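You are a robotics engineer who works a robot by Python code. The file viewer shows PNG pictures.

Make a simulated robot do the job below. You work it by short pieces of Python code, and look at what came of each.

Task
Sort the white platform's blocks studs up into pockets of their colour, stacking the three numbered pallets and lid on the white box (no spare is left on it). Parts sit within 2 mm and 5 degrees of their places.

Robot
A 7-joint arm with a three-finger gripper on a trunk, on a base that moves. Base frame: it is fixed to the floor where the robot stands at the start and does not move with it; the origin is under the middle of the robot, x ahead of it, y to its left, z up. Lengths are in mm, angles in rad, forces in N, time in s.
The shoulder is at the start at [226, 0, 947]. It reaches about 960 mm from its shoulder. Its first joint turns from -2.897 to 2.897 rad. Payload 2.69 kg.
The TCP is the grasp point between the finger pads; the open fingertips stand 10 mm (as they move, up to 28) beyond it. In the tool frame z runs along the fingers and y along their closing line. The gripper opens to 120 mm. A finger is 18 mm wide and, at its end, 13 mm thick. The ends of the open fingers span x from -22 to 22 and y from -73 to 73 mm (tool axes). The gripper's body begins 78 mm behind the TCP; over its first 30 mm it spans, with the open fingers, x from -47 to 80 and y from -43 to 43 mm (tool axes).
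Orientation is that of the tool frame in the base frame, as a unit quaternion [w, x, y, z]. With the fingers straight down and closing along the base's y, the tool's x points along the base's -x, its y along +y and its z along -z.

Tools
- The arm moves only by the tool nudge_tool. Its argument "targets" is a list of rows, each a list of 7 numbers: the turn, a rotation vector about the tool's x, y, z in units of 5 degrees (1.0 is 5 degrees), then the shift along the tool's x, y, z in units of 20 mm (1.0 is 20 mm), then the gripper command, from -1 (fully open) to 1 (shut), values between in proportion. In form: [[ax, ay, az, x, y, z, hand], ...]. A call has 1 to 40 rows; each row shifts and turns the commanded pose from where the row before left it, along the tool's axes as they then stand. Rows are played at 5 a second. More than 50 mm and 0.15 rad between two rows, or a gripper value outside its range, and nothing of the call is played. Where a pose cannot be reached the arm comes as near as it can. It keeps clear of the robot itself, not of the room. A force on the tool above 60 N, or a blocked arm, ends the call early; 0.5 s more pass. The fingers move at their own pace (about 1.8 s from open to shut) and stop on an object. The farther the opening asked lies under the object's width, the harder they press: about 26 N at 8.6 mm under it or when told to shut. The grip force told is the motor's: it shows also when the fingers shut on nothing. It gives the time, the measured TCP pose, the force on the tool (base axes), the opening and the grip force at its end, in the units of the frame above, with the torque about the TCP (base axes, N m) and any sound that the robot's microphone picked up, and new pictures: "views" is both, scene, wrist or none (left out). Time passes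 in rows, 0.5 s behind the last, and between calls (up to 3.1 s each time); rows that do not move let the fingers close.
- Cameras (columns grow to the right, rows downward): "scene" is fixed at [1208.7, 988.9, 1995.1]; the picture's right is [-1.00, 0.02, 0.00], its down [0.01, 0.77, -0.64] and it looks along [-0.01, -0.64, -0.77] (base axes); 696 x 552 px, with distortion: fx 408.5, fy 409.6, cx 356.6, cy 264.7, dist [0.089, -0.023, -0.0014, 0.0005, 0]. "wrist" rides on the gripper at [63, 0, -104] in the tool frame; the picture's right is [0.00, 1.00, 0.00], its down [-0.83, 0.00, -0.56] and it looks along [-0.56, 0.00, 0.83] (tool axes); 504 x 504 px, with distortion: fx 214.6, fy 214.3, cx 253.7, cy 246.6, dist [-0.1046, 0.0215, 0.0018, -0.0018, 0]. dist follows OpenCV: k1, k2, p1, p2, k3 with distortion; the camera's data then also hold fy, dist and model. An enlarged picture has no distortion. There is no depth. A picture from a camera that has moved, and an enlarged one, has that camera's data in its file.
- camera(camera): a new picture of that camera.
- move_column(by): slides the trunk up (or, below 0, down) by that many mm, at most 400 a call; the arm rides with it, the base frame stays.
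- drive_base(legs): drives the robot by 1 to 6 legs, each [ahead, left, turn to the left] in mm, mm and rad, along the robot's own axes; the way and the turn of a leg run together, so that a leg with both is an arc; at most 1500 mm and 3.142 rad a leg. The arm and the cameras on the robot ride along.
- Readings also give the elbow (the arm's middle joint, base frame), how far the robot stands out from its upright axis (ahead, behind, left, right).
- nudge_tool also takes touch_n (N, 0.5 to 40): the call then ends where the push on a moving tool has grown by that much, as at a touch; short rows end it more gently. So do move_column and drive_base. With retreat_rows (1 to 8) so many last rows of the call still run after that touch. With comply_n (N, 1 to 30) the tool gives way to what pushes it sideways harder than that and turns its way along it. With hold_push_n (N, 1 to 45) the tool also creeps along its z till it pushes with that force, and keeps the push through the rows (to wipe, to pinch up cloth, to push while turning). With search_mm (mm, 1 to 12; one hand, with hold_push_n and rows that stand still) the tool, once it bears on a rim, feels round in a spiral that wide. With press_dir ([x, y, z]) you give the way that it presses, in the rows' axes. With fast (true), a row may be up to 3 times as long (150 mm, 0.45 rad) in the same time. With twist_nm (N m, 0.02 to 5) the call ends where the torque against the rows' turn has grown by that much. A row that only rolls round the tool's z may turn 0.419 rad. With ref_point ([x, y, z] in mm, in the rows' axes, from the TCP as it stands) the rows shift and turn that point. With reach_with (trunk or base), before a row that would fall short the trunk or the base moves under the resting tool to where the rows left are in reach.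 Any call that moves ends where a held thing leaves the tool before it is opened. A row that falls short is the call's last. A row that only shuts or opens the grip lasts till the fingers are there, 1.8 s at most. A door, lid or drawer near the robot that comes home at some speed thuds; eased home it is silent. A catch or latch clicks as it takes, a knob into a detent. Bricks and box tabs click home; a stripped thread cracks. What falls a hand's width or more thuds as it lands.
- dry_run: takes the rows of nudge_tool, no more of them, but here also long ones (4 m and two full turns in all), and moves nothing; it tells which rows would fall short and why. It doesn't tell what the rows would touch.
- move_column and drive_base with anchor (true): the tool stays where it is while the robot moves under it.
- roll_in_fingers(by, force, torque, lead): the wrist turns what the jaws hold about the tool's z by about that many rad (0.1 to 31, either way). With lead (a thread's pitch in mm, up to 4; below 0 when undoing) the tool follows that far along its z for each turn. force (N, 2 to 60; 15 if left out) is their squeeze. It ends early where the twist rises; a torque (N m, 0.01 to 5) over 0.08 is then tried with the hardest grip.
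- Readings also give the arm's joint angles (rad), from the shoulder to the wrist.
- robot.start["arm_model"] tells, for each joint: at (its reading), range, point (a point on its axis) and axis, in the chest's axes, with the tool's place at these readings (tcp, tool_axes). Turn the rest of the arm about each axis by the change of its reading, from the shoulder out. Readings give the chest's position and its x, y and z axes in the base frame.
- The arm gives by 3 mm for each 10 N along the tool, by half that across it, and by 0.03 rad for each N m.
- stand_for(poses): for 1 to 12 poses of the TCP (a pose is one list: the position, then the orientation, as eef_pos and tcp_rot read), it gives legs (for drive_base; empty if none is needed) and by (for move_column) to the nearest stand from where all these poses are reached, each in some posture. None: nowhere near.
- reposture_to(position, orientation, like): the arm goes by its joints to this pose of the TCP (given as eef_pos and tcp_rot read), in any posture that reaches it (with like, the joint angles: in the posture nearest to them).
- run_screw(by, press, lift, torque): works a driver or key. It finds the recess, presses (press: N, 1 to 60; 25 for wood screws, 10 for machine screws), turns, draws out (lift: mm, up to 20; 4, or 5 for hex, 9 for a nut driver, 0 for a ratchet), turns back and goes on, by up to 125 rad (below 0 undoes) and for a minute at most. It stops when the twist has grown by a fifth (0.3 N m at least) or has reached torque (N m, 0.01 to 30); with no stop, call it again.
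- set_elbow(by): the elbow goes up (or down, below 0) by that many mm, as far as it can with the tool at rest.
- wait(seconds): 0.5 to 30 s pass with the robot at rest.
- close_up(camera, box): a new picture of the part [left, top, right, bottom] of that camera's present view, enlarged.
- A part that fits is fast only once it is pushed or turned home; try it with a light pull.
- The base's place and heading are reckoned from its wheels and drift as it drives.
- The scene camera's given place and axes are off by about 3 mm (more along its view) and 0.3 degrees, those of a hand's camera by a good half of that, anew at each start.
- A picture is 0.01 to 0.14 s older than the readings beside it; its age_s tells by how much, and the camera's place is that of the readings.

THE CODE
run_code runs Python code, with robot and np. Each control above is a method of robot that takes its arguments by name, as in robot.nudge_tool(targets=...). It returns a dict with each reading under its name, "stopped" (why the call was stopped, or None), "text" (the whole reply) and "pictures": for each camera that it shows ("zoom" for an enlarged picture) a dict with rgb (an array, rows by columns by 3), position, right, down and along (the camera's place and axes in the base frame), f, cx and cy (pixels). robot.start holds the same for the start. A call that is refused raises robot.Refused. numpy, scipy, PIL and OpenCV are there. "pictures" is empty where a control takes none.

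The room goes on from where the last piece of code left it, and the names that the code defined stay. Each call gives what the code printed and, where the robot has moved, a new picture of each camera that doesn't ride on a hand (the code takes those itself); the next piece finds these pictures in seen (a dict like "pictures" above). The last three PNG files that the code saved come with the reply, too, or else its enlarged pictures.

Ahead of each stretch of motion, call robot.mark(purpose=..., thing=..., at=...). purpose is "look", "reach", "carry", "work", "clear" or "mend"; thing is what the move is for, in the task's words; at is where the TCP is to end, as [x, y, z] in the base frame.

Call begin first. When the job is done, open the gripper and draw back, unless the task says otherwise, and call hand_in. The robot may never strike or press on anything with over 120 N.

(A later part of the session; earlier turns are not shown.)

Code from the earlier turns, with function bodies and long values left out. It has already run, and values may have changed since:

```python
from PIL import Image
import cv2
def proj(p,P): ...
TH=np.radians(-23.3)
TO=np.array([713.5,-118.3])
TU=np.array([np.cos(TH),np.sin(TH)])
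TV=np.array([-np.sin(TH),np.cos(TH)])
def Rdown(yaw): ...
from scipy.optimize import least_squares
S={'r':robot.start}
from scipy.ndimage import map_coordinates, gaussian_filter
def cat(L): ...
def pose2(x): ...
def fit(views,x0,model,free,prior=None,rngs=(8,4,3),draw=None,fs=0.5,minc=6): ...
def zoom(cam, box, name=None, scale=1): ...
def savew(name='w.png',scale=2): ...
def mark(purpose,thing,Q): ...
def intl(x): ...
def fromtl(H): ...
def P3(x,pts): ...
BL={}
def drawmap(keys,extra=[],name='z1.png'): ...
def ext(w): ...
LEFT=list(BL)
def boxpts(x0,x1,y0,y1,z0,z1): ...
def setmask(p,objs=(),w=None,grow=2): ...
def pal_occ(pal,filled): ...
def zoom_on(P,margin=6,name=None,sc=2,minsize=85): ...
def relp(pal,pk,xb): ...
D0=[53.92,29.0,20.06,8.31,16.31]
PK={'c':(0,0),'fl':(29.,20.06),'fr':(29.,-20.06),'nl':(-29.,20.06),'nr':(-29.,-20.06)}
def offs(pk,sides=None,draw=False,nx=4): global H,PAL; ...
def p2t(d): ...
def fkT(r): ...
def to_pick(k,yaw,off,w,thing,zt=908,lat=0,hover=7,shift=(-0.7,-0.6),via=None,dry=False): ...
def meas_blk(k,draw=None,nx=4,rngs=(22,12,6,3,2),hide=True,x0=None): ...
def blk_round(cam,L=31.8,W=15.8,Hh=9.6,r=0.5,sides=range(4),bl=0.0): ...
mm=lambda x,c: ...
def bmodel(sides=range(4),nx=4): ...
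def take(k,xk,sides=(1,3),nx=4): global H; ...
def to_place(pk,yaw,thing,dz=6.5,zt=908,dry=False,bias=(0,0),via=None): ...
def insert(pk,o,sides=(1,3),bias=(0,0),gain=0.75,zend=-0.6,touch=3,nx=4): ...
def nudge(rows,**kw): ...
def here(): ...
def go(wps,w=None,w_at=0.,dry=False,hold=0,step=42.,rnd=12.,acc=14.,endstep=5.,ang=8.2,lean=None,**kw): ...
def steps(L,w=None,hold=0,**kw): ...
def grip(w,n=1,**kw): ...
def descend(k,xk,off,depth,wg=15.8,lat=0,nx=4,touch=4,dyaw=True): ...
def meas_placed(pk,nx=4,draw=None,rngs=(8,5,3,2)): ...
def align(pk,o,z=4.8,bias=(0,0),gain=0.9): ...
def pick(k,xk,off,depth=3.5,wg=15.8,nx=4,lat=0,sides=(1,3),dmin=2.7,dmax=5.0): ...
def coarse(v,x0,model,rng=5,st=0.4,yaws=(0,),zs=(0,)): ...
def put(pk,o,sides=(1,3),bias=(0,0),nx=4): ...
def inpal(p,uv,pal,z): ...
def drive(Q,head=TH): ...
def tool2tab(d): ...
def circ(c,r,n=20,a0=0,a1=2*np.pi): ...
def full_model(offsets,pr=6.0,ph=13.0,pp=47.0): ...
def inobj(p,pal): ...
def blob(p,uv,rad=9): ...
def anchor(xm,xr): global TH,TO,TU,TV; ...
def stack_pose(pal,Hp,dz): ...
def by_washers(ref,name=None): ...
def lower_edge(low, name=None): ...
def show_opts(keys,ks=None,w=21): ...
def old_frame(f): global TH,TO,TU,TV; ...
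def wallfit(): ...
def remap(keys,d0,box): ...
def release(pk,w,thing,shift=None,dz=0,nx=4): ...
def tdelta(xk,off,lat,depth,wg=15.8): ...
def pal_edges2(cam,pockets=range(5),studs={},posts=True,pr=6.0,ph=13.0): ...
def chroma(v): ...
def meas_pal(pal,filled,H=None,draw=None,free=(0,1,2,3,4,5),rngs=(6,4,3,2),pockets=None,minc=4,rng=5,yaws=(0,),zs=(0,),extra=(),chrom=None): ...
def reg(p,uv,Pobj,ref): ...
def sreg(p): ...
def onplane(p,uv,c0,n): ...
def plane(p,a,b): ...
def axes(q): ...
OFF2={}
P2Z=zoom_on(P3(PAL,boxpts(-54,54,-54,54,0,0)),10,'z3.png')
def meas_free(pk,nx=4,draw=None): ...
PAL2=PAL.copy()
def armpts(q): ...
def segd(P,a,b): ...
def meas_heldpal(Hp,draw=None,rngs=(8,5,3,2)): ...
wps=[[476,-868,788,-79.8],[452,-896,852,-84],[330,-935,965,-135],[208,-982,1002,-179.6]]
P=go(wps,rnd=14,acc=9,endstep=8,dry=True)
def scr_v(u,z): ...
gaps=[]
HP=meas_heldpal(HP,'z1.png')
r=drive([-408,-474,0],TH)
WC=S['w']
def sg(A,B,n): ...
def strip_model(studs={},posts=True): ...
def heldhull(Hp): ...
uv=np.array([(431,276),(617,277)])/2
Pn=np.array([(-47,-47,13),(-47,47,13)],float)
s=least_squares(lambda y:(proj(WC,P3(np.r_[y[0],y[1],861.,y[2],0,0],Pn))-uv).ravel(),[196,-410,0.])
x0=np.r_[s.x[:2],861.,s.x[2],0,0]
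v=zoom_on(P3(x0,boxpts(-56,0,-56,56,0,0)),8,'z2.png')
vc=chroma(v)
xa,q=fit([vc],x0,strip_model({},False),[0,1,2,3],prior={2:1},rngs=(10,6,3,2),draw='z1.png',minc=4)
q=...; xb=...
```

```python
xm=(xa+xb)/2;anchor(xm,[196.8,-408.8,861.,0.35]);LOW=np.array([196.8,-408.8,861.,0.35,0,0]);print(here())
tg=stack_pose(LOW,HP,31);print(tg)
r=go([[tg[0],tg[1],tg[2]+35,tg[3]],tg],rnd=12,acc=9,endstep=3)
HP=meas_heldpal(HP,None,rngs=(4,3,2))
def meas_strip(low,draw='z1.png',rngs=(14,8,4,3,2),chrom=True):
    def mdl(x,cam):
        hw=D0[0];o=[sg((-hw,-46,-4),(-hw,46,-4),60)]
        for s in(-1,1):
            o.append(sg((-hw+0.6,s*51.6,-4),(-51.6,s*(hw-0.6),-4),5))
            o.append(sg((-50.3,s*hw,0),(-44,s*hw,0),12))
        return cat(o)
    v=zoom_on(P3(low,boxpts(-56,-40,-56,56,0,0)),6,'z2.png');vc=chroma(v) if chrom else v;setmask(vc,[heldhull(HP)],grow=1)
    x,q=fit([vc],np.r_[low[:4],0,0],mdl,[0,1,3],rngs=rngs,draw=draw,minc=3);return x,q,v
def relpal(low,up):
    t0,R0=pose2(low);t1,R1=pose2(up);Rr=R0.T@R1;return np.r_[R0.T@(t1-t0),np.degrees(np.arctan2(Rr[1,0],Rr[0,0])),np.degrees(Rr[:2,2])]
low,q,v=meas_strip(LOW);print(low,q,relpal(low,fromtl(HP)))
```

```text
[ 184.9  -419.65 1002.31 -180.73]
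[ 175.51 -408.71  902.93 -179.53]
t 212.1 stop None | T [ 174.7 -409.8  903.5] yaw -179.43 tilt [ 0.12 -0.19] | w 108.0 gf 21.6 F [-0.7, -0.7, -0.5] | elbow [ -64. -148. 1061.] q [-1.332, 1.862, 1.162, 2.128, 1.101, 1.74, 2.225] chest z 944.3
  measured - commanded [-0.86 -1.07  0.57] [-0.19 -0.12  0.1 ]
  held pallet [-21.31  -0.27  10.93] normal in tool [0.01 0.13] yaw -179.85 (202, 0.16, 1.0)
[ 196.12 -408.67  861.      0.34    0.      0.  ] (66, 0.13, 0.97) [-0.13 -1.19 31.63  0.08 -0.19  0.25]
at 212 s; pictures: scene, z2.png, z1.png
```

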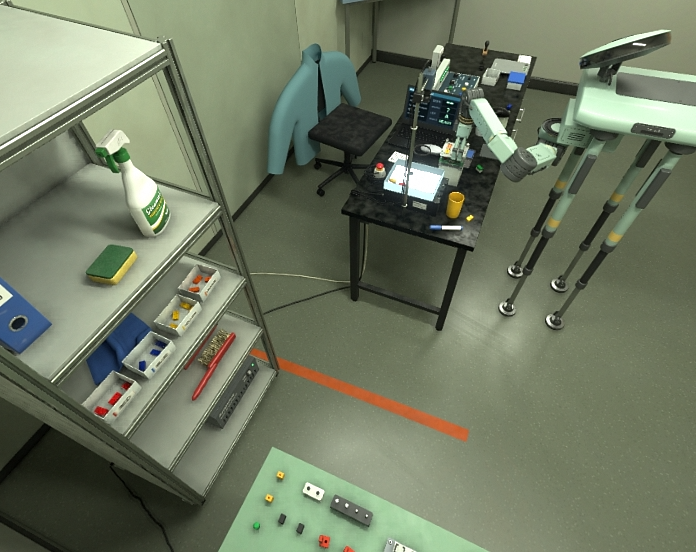

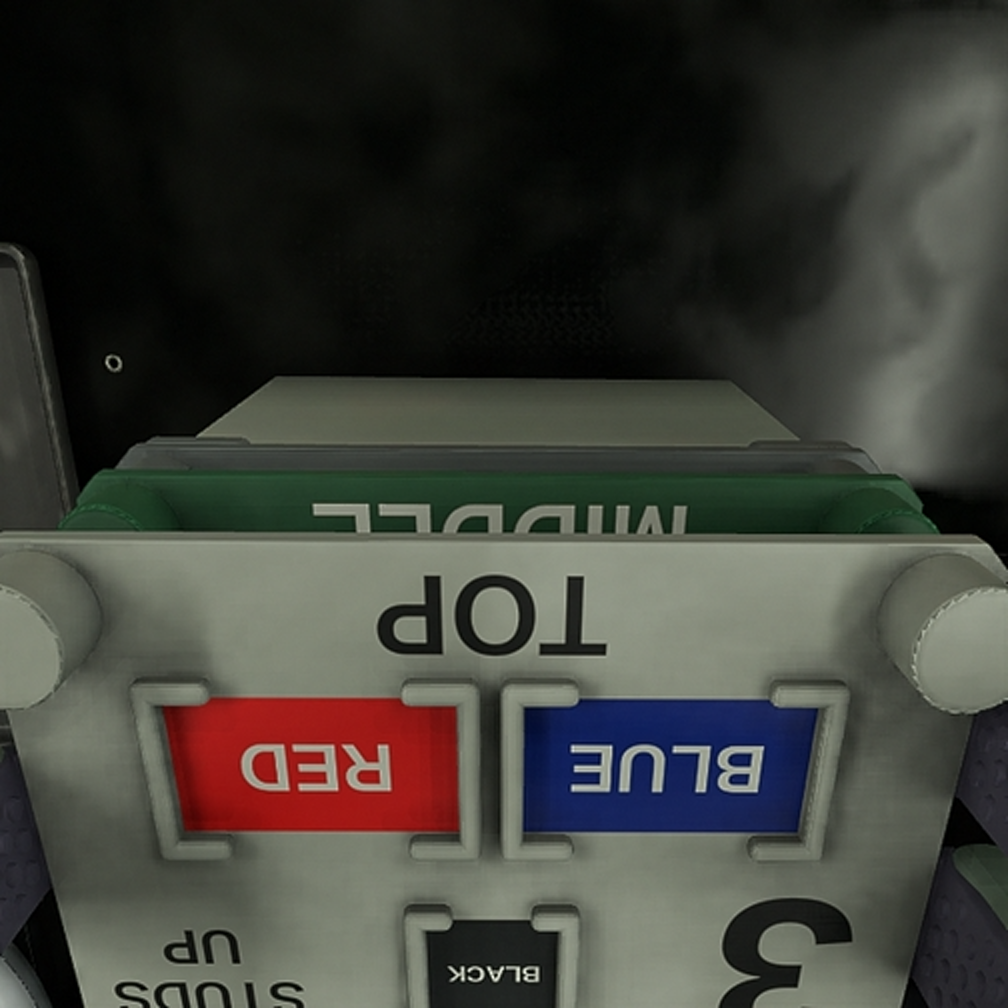

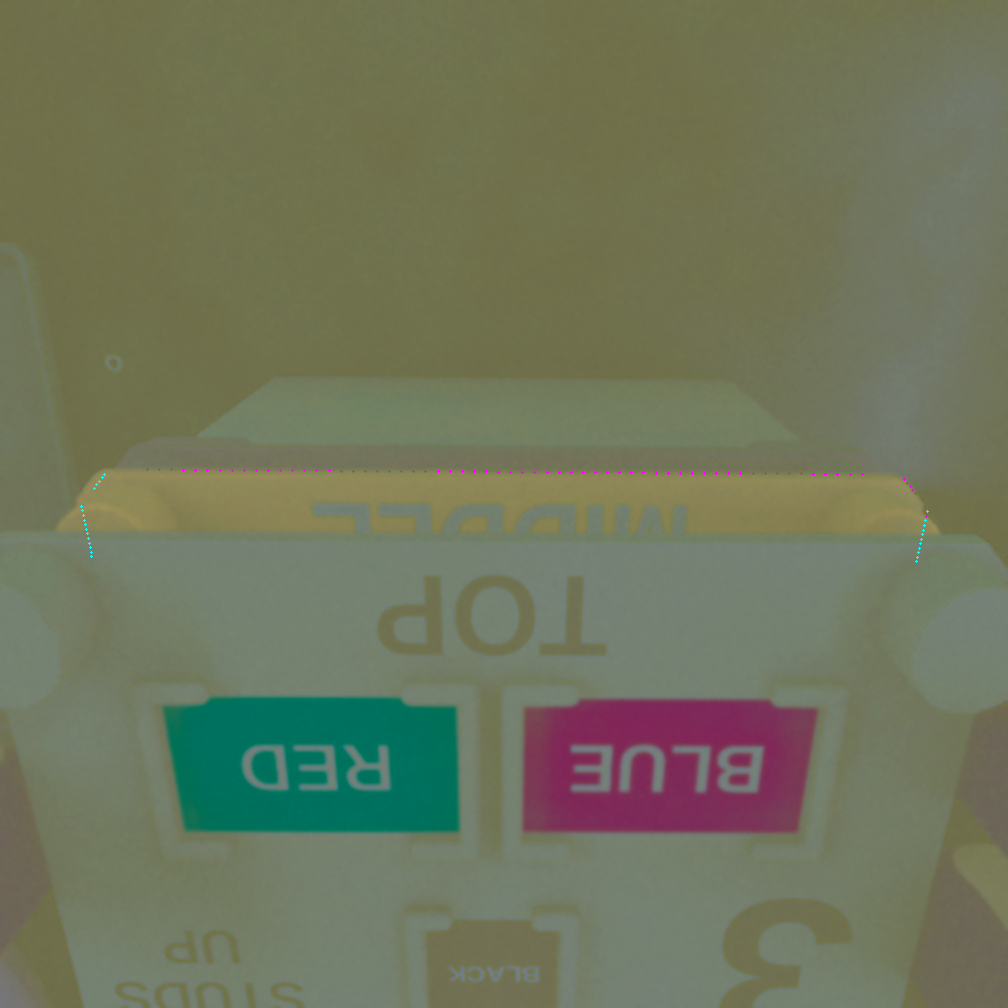

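```python
def in_frame(th,to,f):
    global TH,TO,TU,TV
    sv=(TH,TO,TU,TV);TH=th;TO=np.array(to);TU=np.array([np.cos(TH),np.sin(TH)]);TV=np.array([-np.sin(TH),np.cos(TH)])
    try: return f()
    finally: TH,TO,TU,TV=sv
def sample(p,x,X,Y,z=0):
    uv=proj(p,P3(x,np.c_[X.ravel(),Y.ravel(),0*X.ravel()+z]));g=cv2.GaussianBlur(p['rgb'].astype(np.float32)[...,0],(0,0),0.8)
    return map_coordinates(g,[uv[:,1],uv[:,0]],order=1).reshape(X.shape)
def by_text(low,tpl,Xr=(-51,-46.5),Yr=(-28,28),name='z3.png'):
    X,Y=np.meshgrid(np.arange(*Xr,0.15),np.arange(*Yr,0.15),indexing='ij');T=tpl(X,Y);Tn=(T-T.mean())/T.std()
    v=zoom_on(P3(low,boxpts(Xr[0]-3,Xr[1]+3,Yr[0],Yr[1],0,0)),6)
    def f(y):
        I=sample(v,np.r_[y[0],y[1],low[2],y[2],0,0],X,Y);return ((I-I.mean())/I.std()-Tn).ravel()
    best=min((least_squares(f,np.array([low[0],low[1]+d,low[3]]),diff_step=None,x_scale=[1,1,1]) for d in(-1,0,1)),key=lambda s:s.cost)
    y=best.x;I=sample(v,np.r_[y[0],y[1],low[2],y[2],0,0],X,Y)
    if name: Image.fromarray(cv2.resize(np.clip(np.r_[T/T.max(),I/I.max()]*255,0,255).astype(np.uint8),None,fx=3,fy=3)).save(name)
    return np.r_[y[0],y[1],low[2],y[2],0,0],round(1-best.cost/X.size,3)
tpl2=lambda X,Y:in_frame(-0.39531707557671564,[697.47,-111.11],lambda:sample(P2Z,PAL2,X,Y))
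lowt,c=by_text(low,tpl2);print(lowt,c,relpal(lowt,fromtl(HP)))
```

```text
[ 196.14 -409.56  861.      0.04    0.      0.  ] 0.846 [-0.14 -0.3  31.63  0.38 -0.19  0.25]
at 212 s; pictures: z3.png
```

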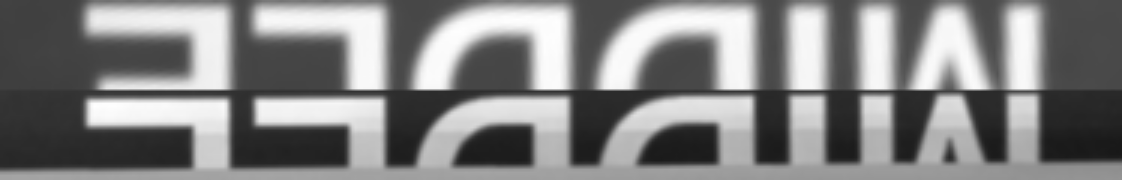

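```python
lowt,c=by_text(low,tpl2,Xr=(-52,-47.7));print(lowt,c,relpal(lowt,fromtl(HP)))
low2=low.copy();low2[1]=lowt[1];e=relpal(low2,fromtl(HP));print(e)
assert np.abs(e[:2]).max()<0.8 and c>0.9
n=8;dz=-(e[2]-16.3)
r=steps([[-e[0]*.6,-e[1]*.6,dz/n,0]]+[[0,0,dz/n,0]]*(n-1),touch_n=7)
HP=meas_heldpal(HP,'z3.png',rngs=(5,3,2))
low,q,v=meas_strip(low2,rngs=(8,4,3,2));print(low,q,relpal(low,fromtl(HP)))
```

```text
[ 196.22 -409.57  861.      0.02    0.      0.  ] 0.95 [-0.22 -0.29 31.63  0.4  -0.19  0.25]
[-0.12 -0.29 31.63  0.08 -0.19  0.25]
t 213.9 stop None | T [ 174.4 -409.4  888.5] yaw -179.40 tilt [ 0.15 -0.04] | w 108.0 gf 22.2 F [0.6, -0.4, 1.9] | elbow [ -65. -150. 1053.] q [-1.332, 1.845, 1.189, 2.15, 1.129, 1.723, 2.218] chest z 944.4
  measured - commanded [-0.89 -0.58  0.76] [ 0.02 -0.11  0.09]
  held pallet [-21.32  -0.24  10.95] normal in tool [-0.01  0.11] yaw -179.85 (206, 0.14, 1.0)
[ 195.76 -409.47  861.      0.21    0.      0.  ] (65, 0.11, 1.0) [ 0.02  0.02 16.64  0.23 -0.14  0.08]
at 214 s; pictures: scene, z3.png, z2.png, z1.png
```

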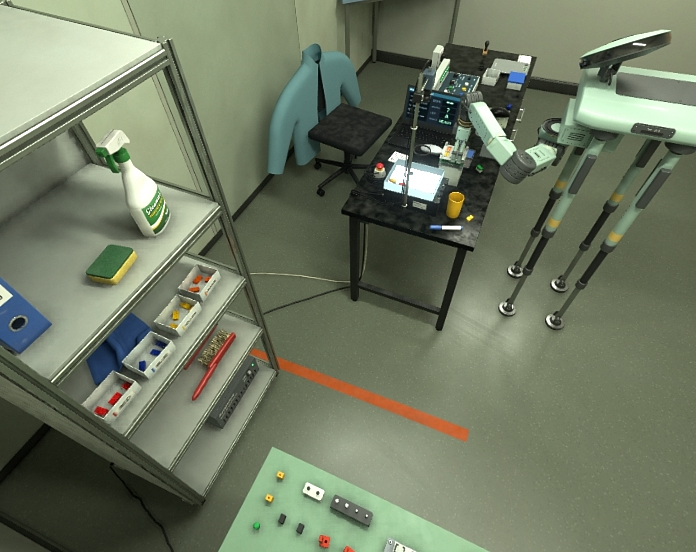

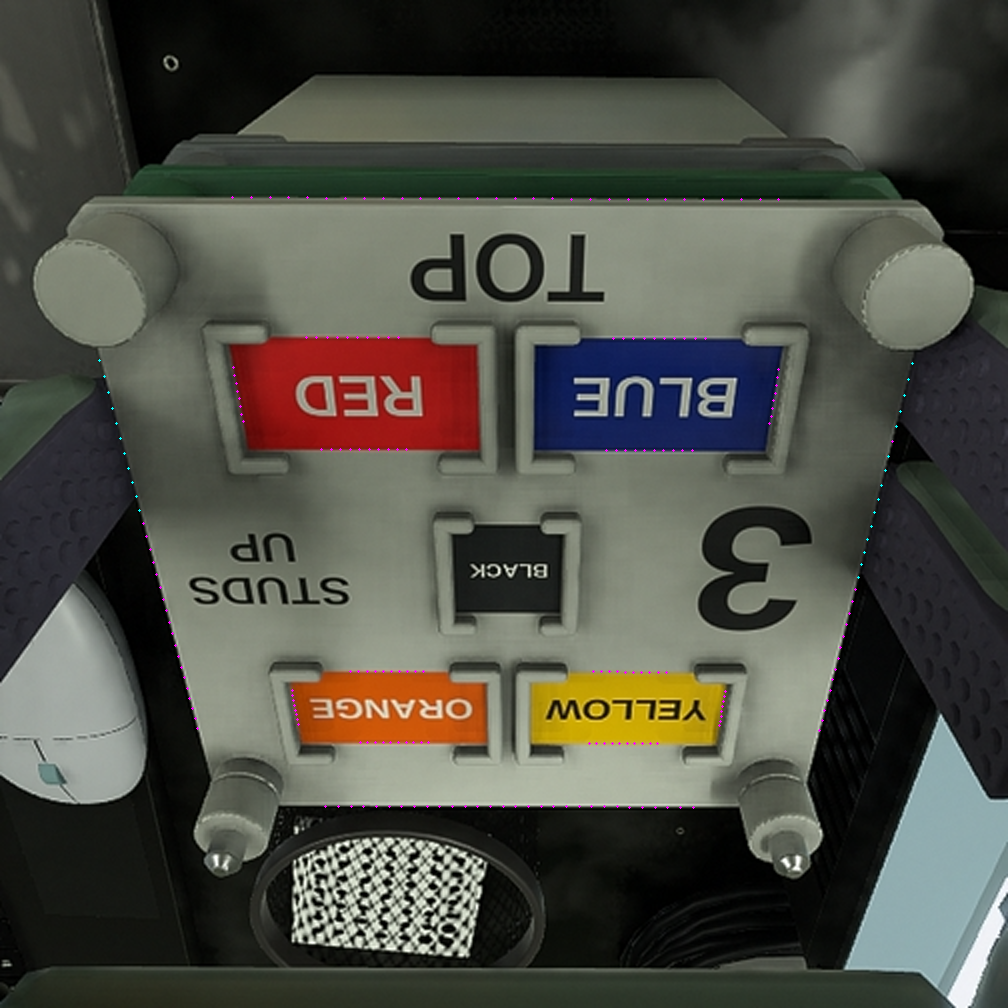

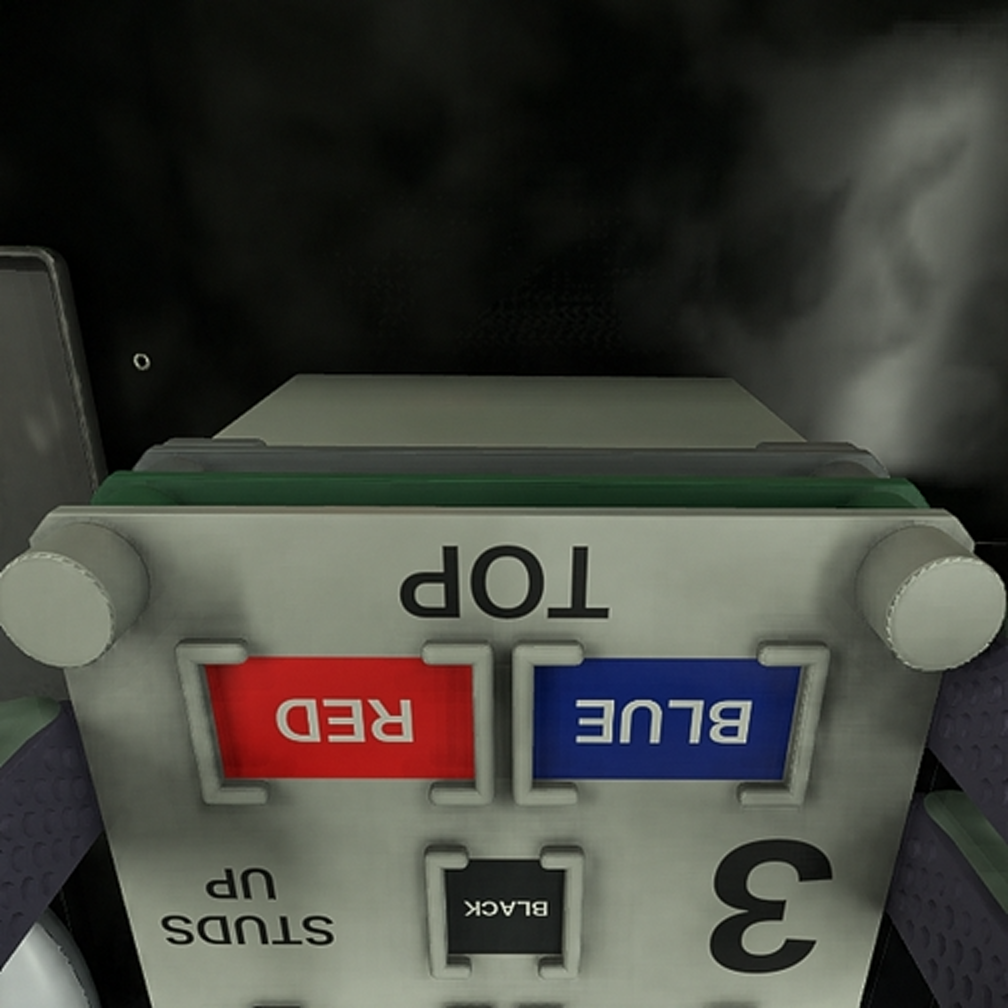

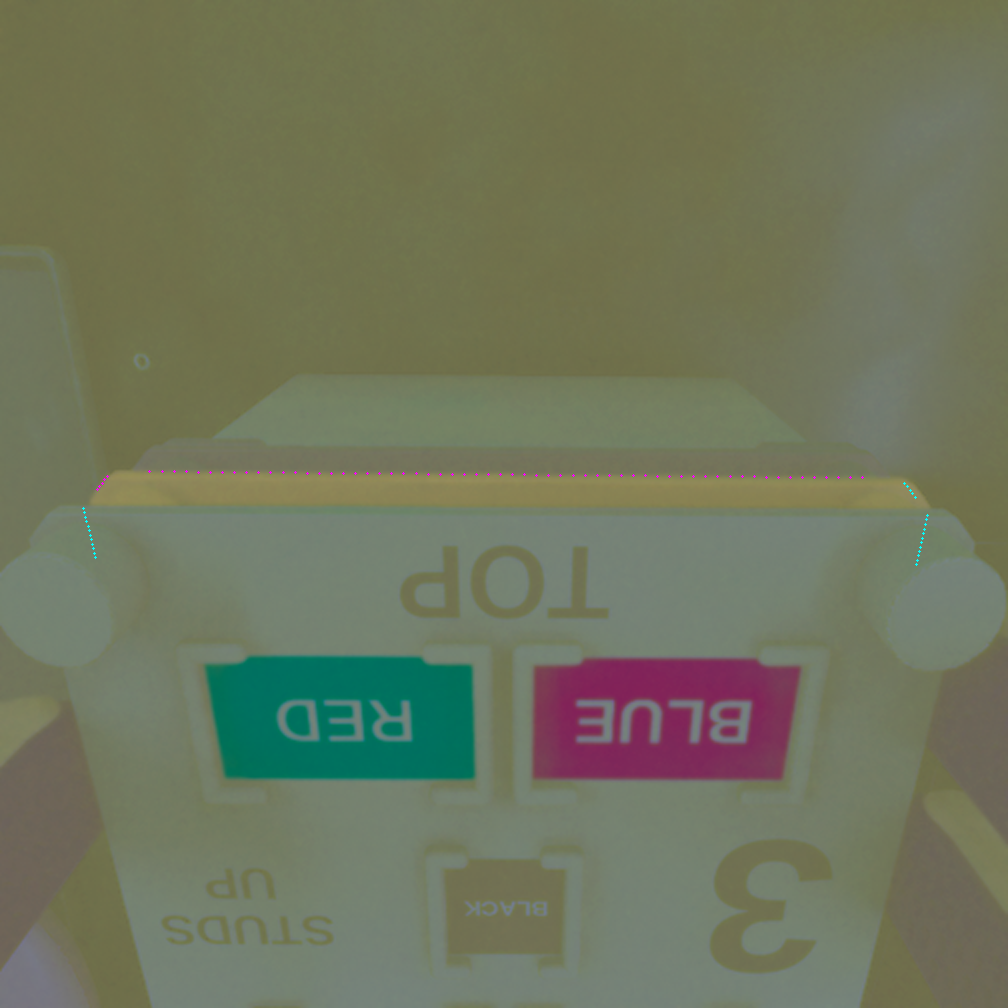

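```python
mark('clear','pallet 3',[175,-409,925])
r=grip(118)
FILLED=[]
x,q,v=meas_pal(fromtl(HP),[],None,'z3.png',rng=2);PAL=x.copy();print(PAL,q)
HP=intl(PAL);low,q,v=meas_strip(low,None,rngs=(6,4,3,2));print(low,q,relpal(low,PAL))
ZS=zoom('scene',[432,138,482,188],'z1.png',2)
show_opts(LEFT,w=21)
drawmap(LEFT,name='z2.png')
```

```text
t 214.7 stop None | T [ 174.8 -409.7  888. ] yaw -179.43 tilt [ 0.09 -0.01] | w 117.8 gf 0.1 F [0.0, -0.3, 0.1] | elbow [ -65. -150. 1053.] q [-1.333, 1.843, 1.19, 2.152, 1.131, 1.723, 2.218] chest z 944.3
  measured - commanded [-0.21 -0.65  0.05] [ 0.04 -0.02  0.04]
[ 196.26 -409.74  878.2     0.41   -0.07   -0.1 ] (235, 0.12, 1.0)
[ 196.36 -410.03  861.      0.18    0.      0.  ] (65, 0.1, 1.0) [-0.1   0.29 17.2   0.23 -0.12  0.02]
R2  W yaw    6 off -10:   2.9 O3   | W yaw -174 off  10:  -9.6 O3   | E yaw   96: -18.2 B3   | E yaw  -84:  -8.6 O3  
O3  W yaw  -15 off   6:   0.7 wall | W yaw  165 off -10:  -1.5 wall | E yaw   75:  -4.3 R2   | E yaw -105:  -4.9 wall
B3  W yaw  -12 off -10: -11.1 R2   | W yaw  168 off  -9:  -3.6 Y2   | E yaw   78:  -9.8 Y2   | E yaw -102:  -8.2 R2  
Y2  W yaw   -9 off  -3:   1.5 B3   | W yaw  171 off  -1:  -7.4 B3   | E yaw   81: -15.2 wall | E yaw  -99: -13.3 wall
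G   W yaw   -8 off -10:  14.6 wall | W yaw  172 off  10:  16.3 wall | E yaw   82:  13.5 wall | E yaw  -98:  20.1 wall
at 215 s; pictures: scene, z3.png, z1.png, z2.png
```

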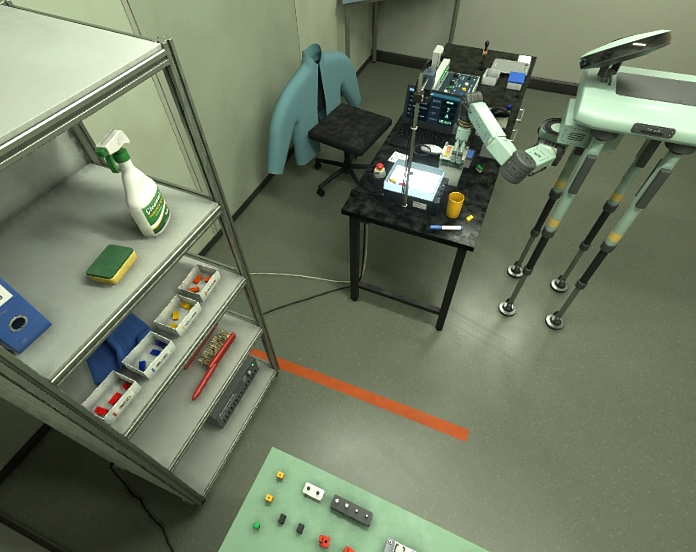

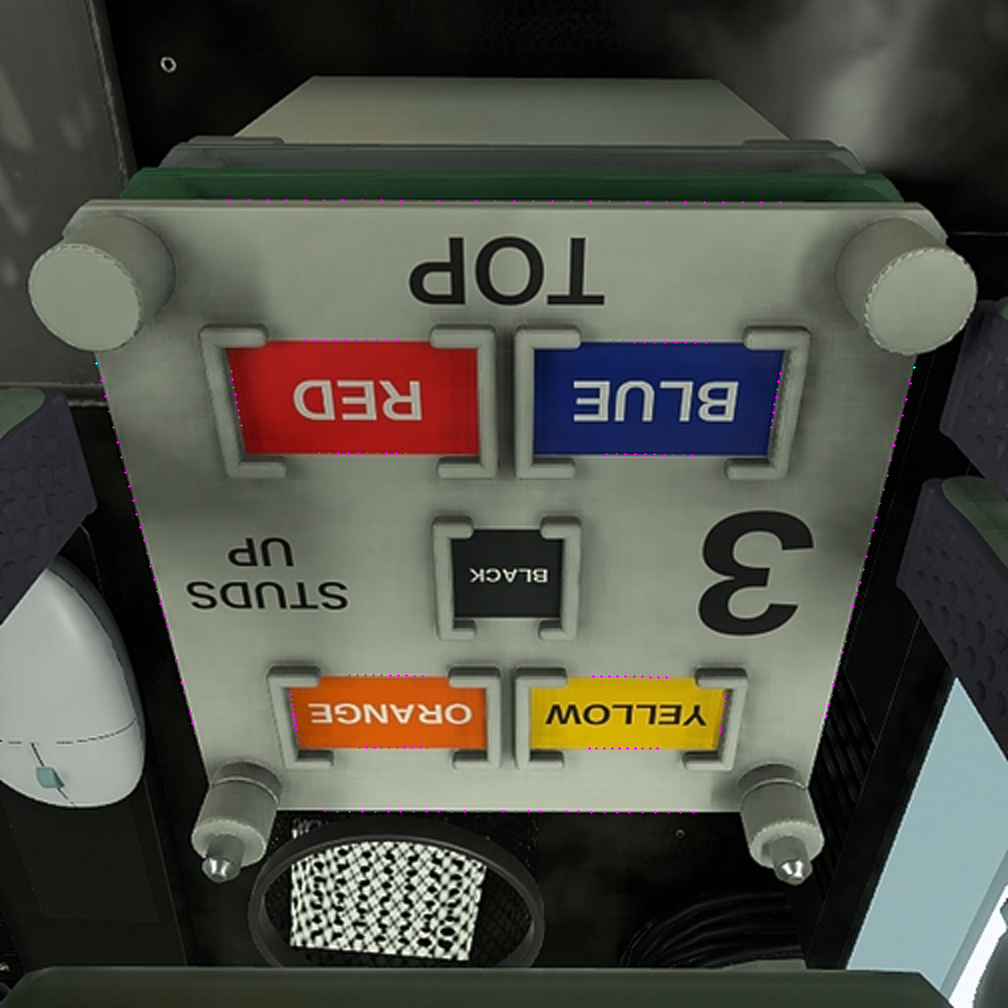

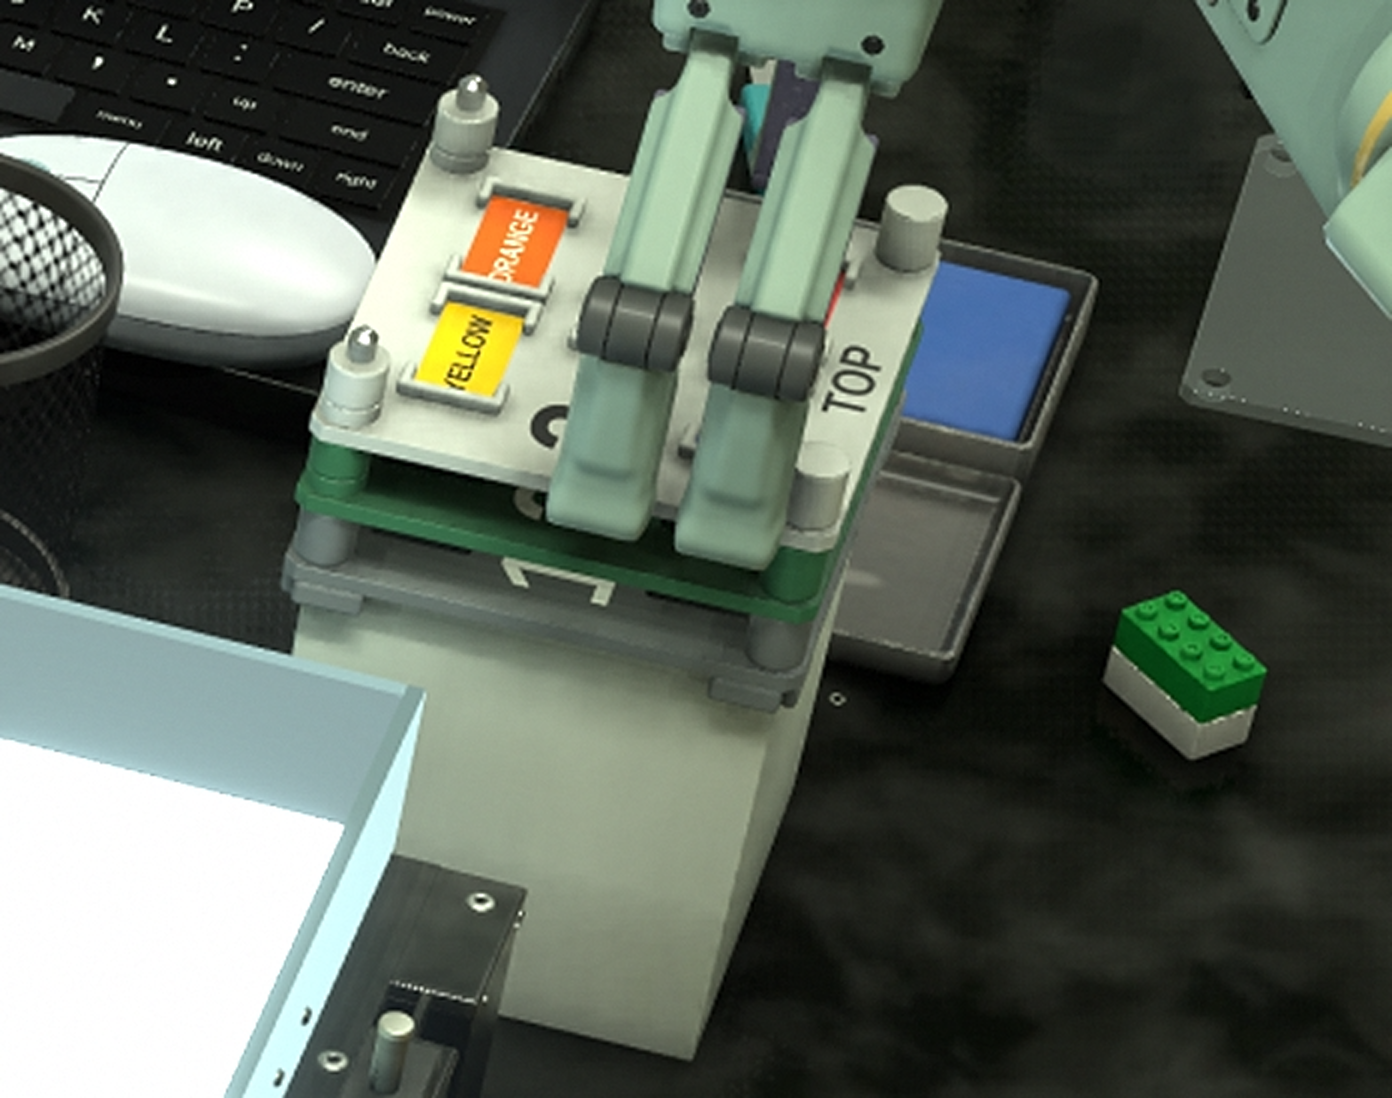

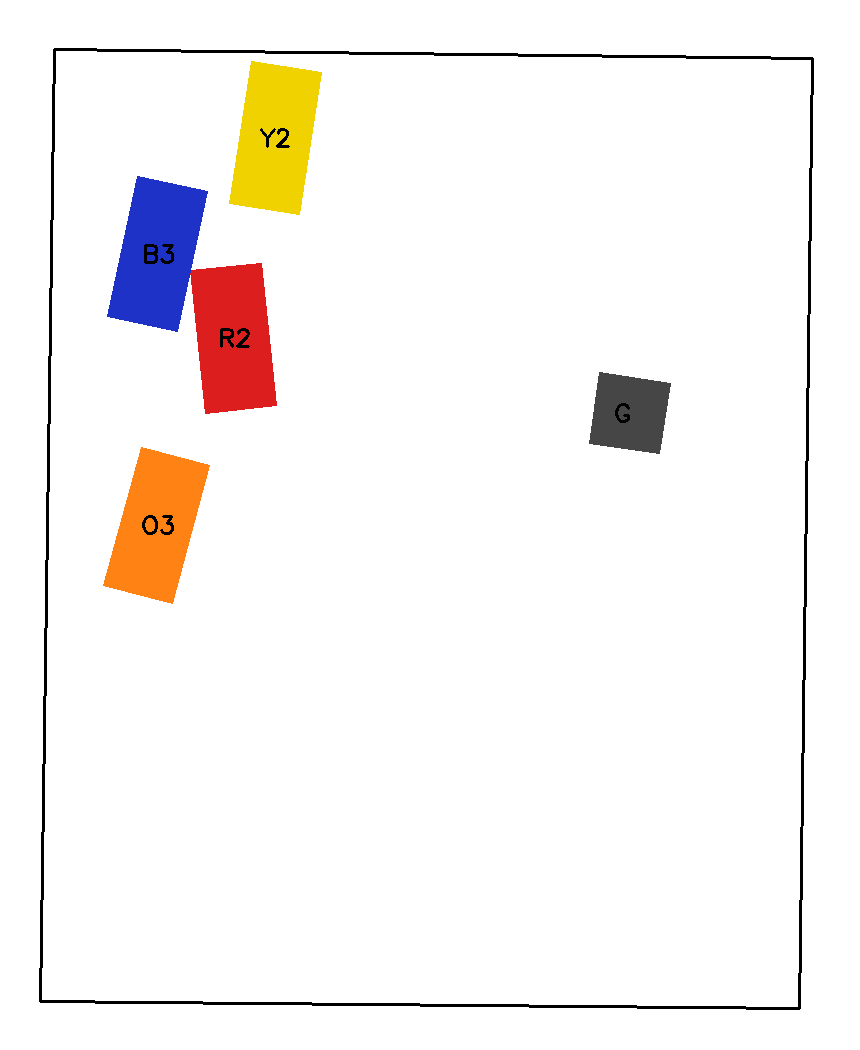

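```python
NX={'c':2}
def release(pk,w,thing,shift=None,dz=0):
    if dz: steps([[0,0,dz,0]],hold=0)
    mark('clear',thing,list(here()[:2])+[PAL[2]+57])
    if shift is None: r=grip(w)
    else: r=steps([[shift[0],shift[1],0,0,w]],hold=1)
    FILLED.append(pk)
    x,q,v=meas_pal(PAL,FILLED,None,'z2.png');PAL[:]=x[:6]
    for k in FILLED: print('  ',k,*meas_placed(k,nx=NX.get(k,4)))
BL['G'][3]=-98.39
r=to_pick('G',BL['G'][3],0,25,'black block',hover=9,shift=(0,0))
xk=meas_blk('G','z1.png',nx=2)
savew()
```

```text
t 218.1 stop None | T [ 345.9 -261.3  874.8] yaw -98.68 tilt [-0.24  0.22] | w 24.5 gf 0.0 F [0.0, -0.2, 0.1] | elbow [  -2. -186. 1075.] q [-1.131, 1.939, 1.566, 1.408, 1.206, 1.639, 1.424] chest z 944.5
  measured - commanded [-0.43 -1.42  0.68] [ 0.22  0.24 -0.29]
  block G [ 343.02 -259.07  829.27  -97.77] (109, 0.11, 1.0) vs map [-3.28  0.8   1.37  0.62] in tool [-1.72  2.9  45.54]
at 218 s; pictures: scene, z1.png, w.png
```

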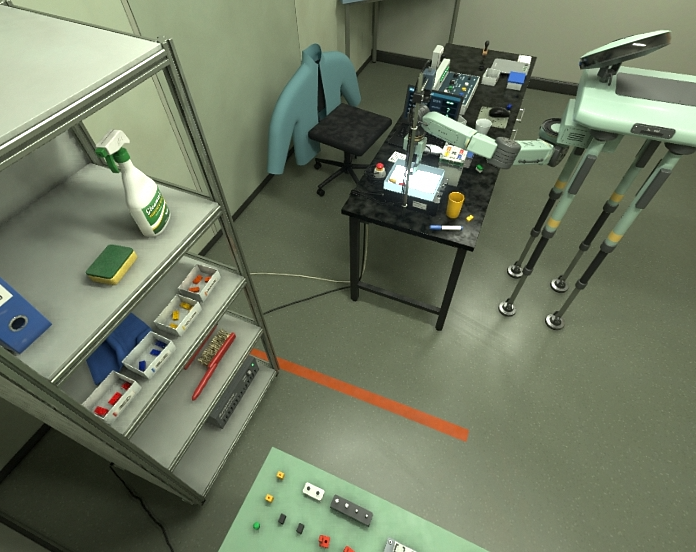

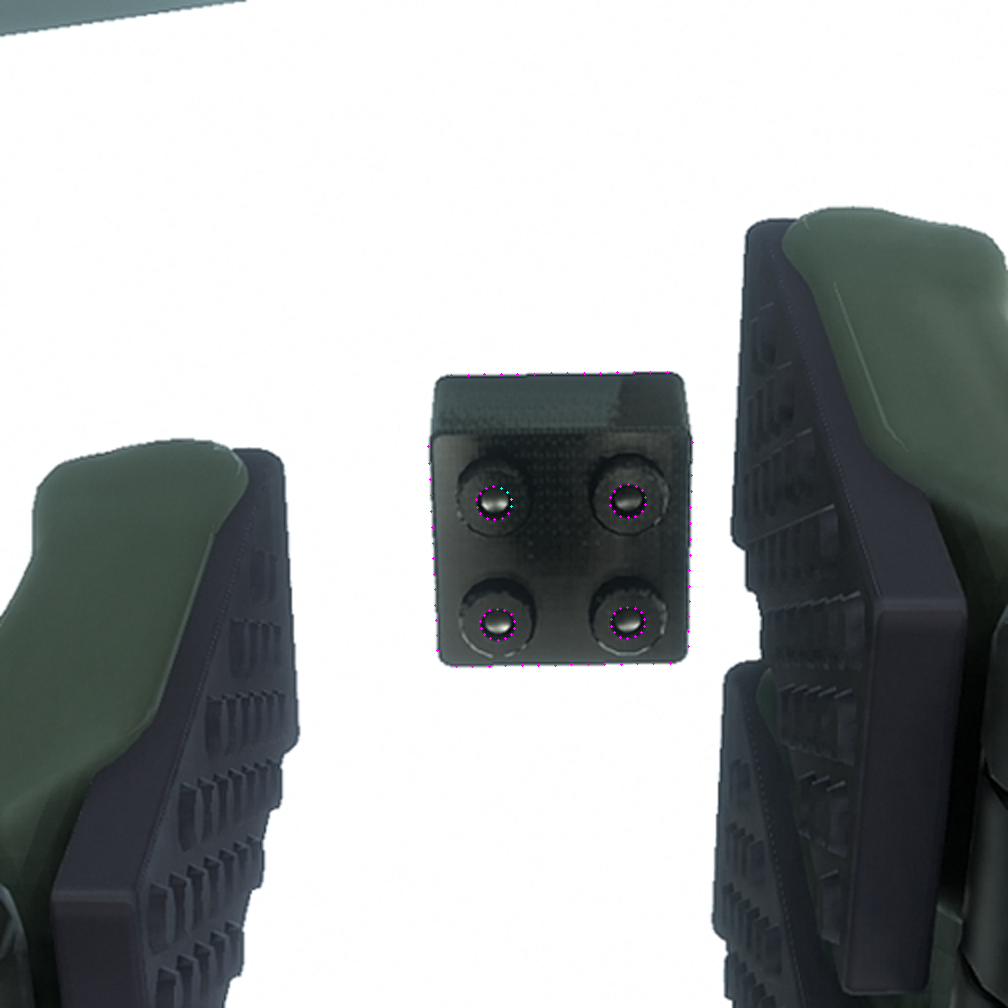

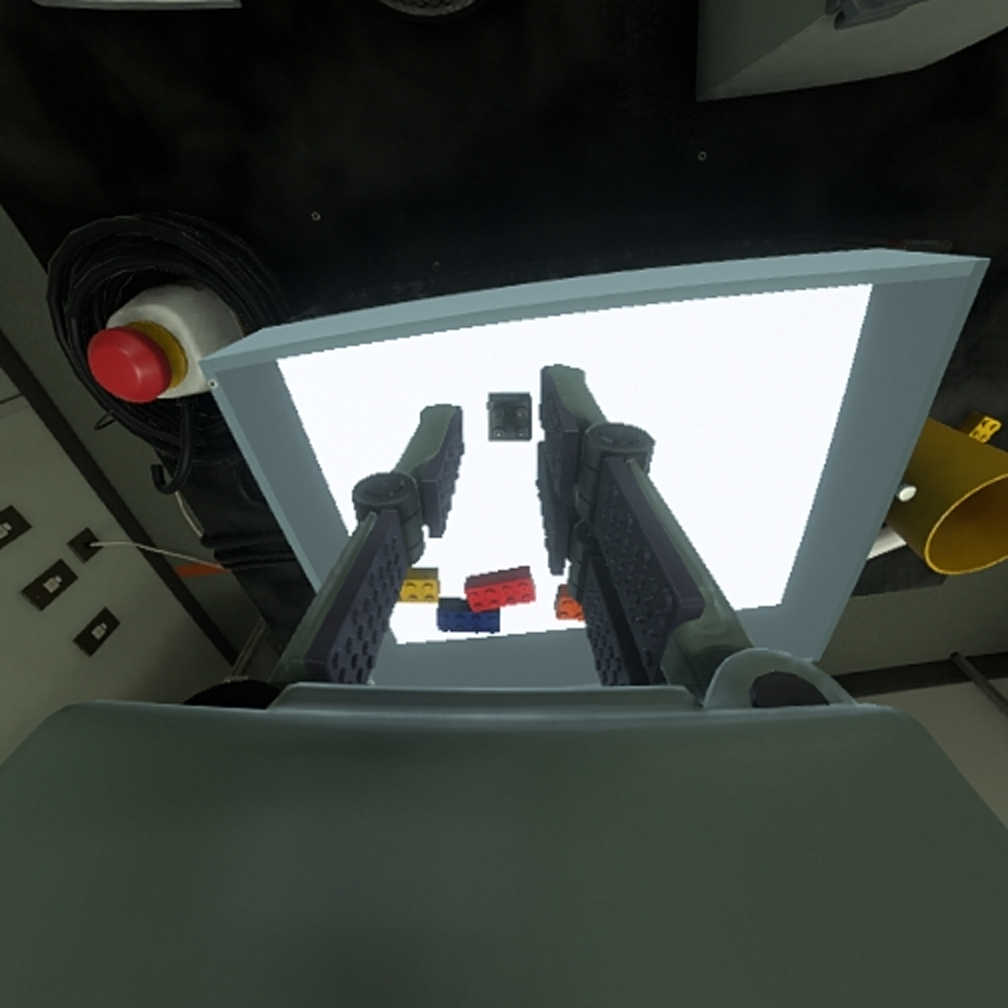

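```python
xk,ok=pick('G',xk,0,depth=4.2,nx=2,dmin=3.2,dmax=5.4)
print(ok)
for k in ('R2','B3'):
    try: meas_blk(k,'z2.png' if k=='R2' else 'z3.png')
    except Exception as e: print(e)
```

```text
t 219.3 stop None | T [ 343.2 -259.2  861.9] yaw -97.68 tilt [-0.27  0.08] | w 24.5 gf 0.1 F [-0.6, 0.8, -0.5] | elbow [  -6. -179. 1068.] q [-1.143, 1.927, 1.576, 1.433, 1.216, 1.618, 1.401] chest z 944.5
  measured - commanded [-0.26 -1.08  0.68] [ 0.01  0.2  -0.12]
  block G [ 343.01 -258.8   828.85  -97.78] (111, 0.09, 1.0) vs map [-3.28  1.06  0.95  0.61] in tool [-0.41  0.11 33.07]
  asked [ -2.68   2.16 -13.07] error in tool [-0.41  0.11  0.62] depth 3.58
t 220.4 stop None | T [ 343.1 -259.2  862. ] yaw -97.68 tilt [-0.27  0.08] | w 16.0 gf 14.8 F [0.1, 0.5, 0.1] | elbow [  -6. -179. 1068.] q [-1.143, 1.927, 1.576, 1.433, 1.216, 1.62, 1.401] chest z 944.5
  measured - commanded [-0.3  -0.74  0.58] [ 0.01  0.14 -0.08]
  held [-0.51 -0.18 33.53] yaw in tool 0.04 (80, 0.08, 0.99) free tilt [-0.44 -0.54] depth 3.14
True
  block R2 [ 360.47 -171.33  828.74    5.9 ] (158, 0.1, 0.99) vs map [-2.43  0.46  0.83 -0.1 ] in tool [-89.44  -5.62  33.14]
  block B3 [ 379.35 -154.26  828.53  -12.05] (99, 0.12, 0.99) vs map [-2.23  0.65  0.62  0.03] in tool [-108.88  -22.05   33.25]
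at 220 s; pictures: scene, z1.png, z2.png, z3.png
```

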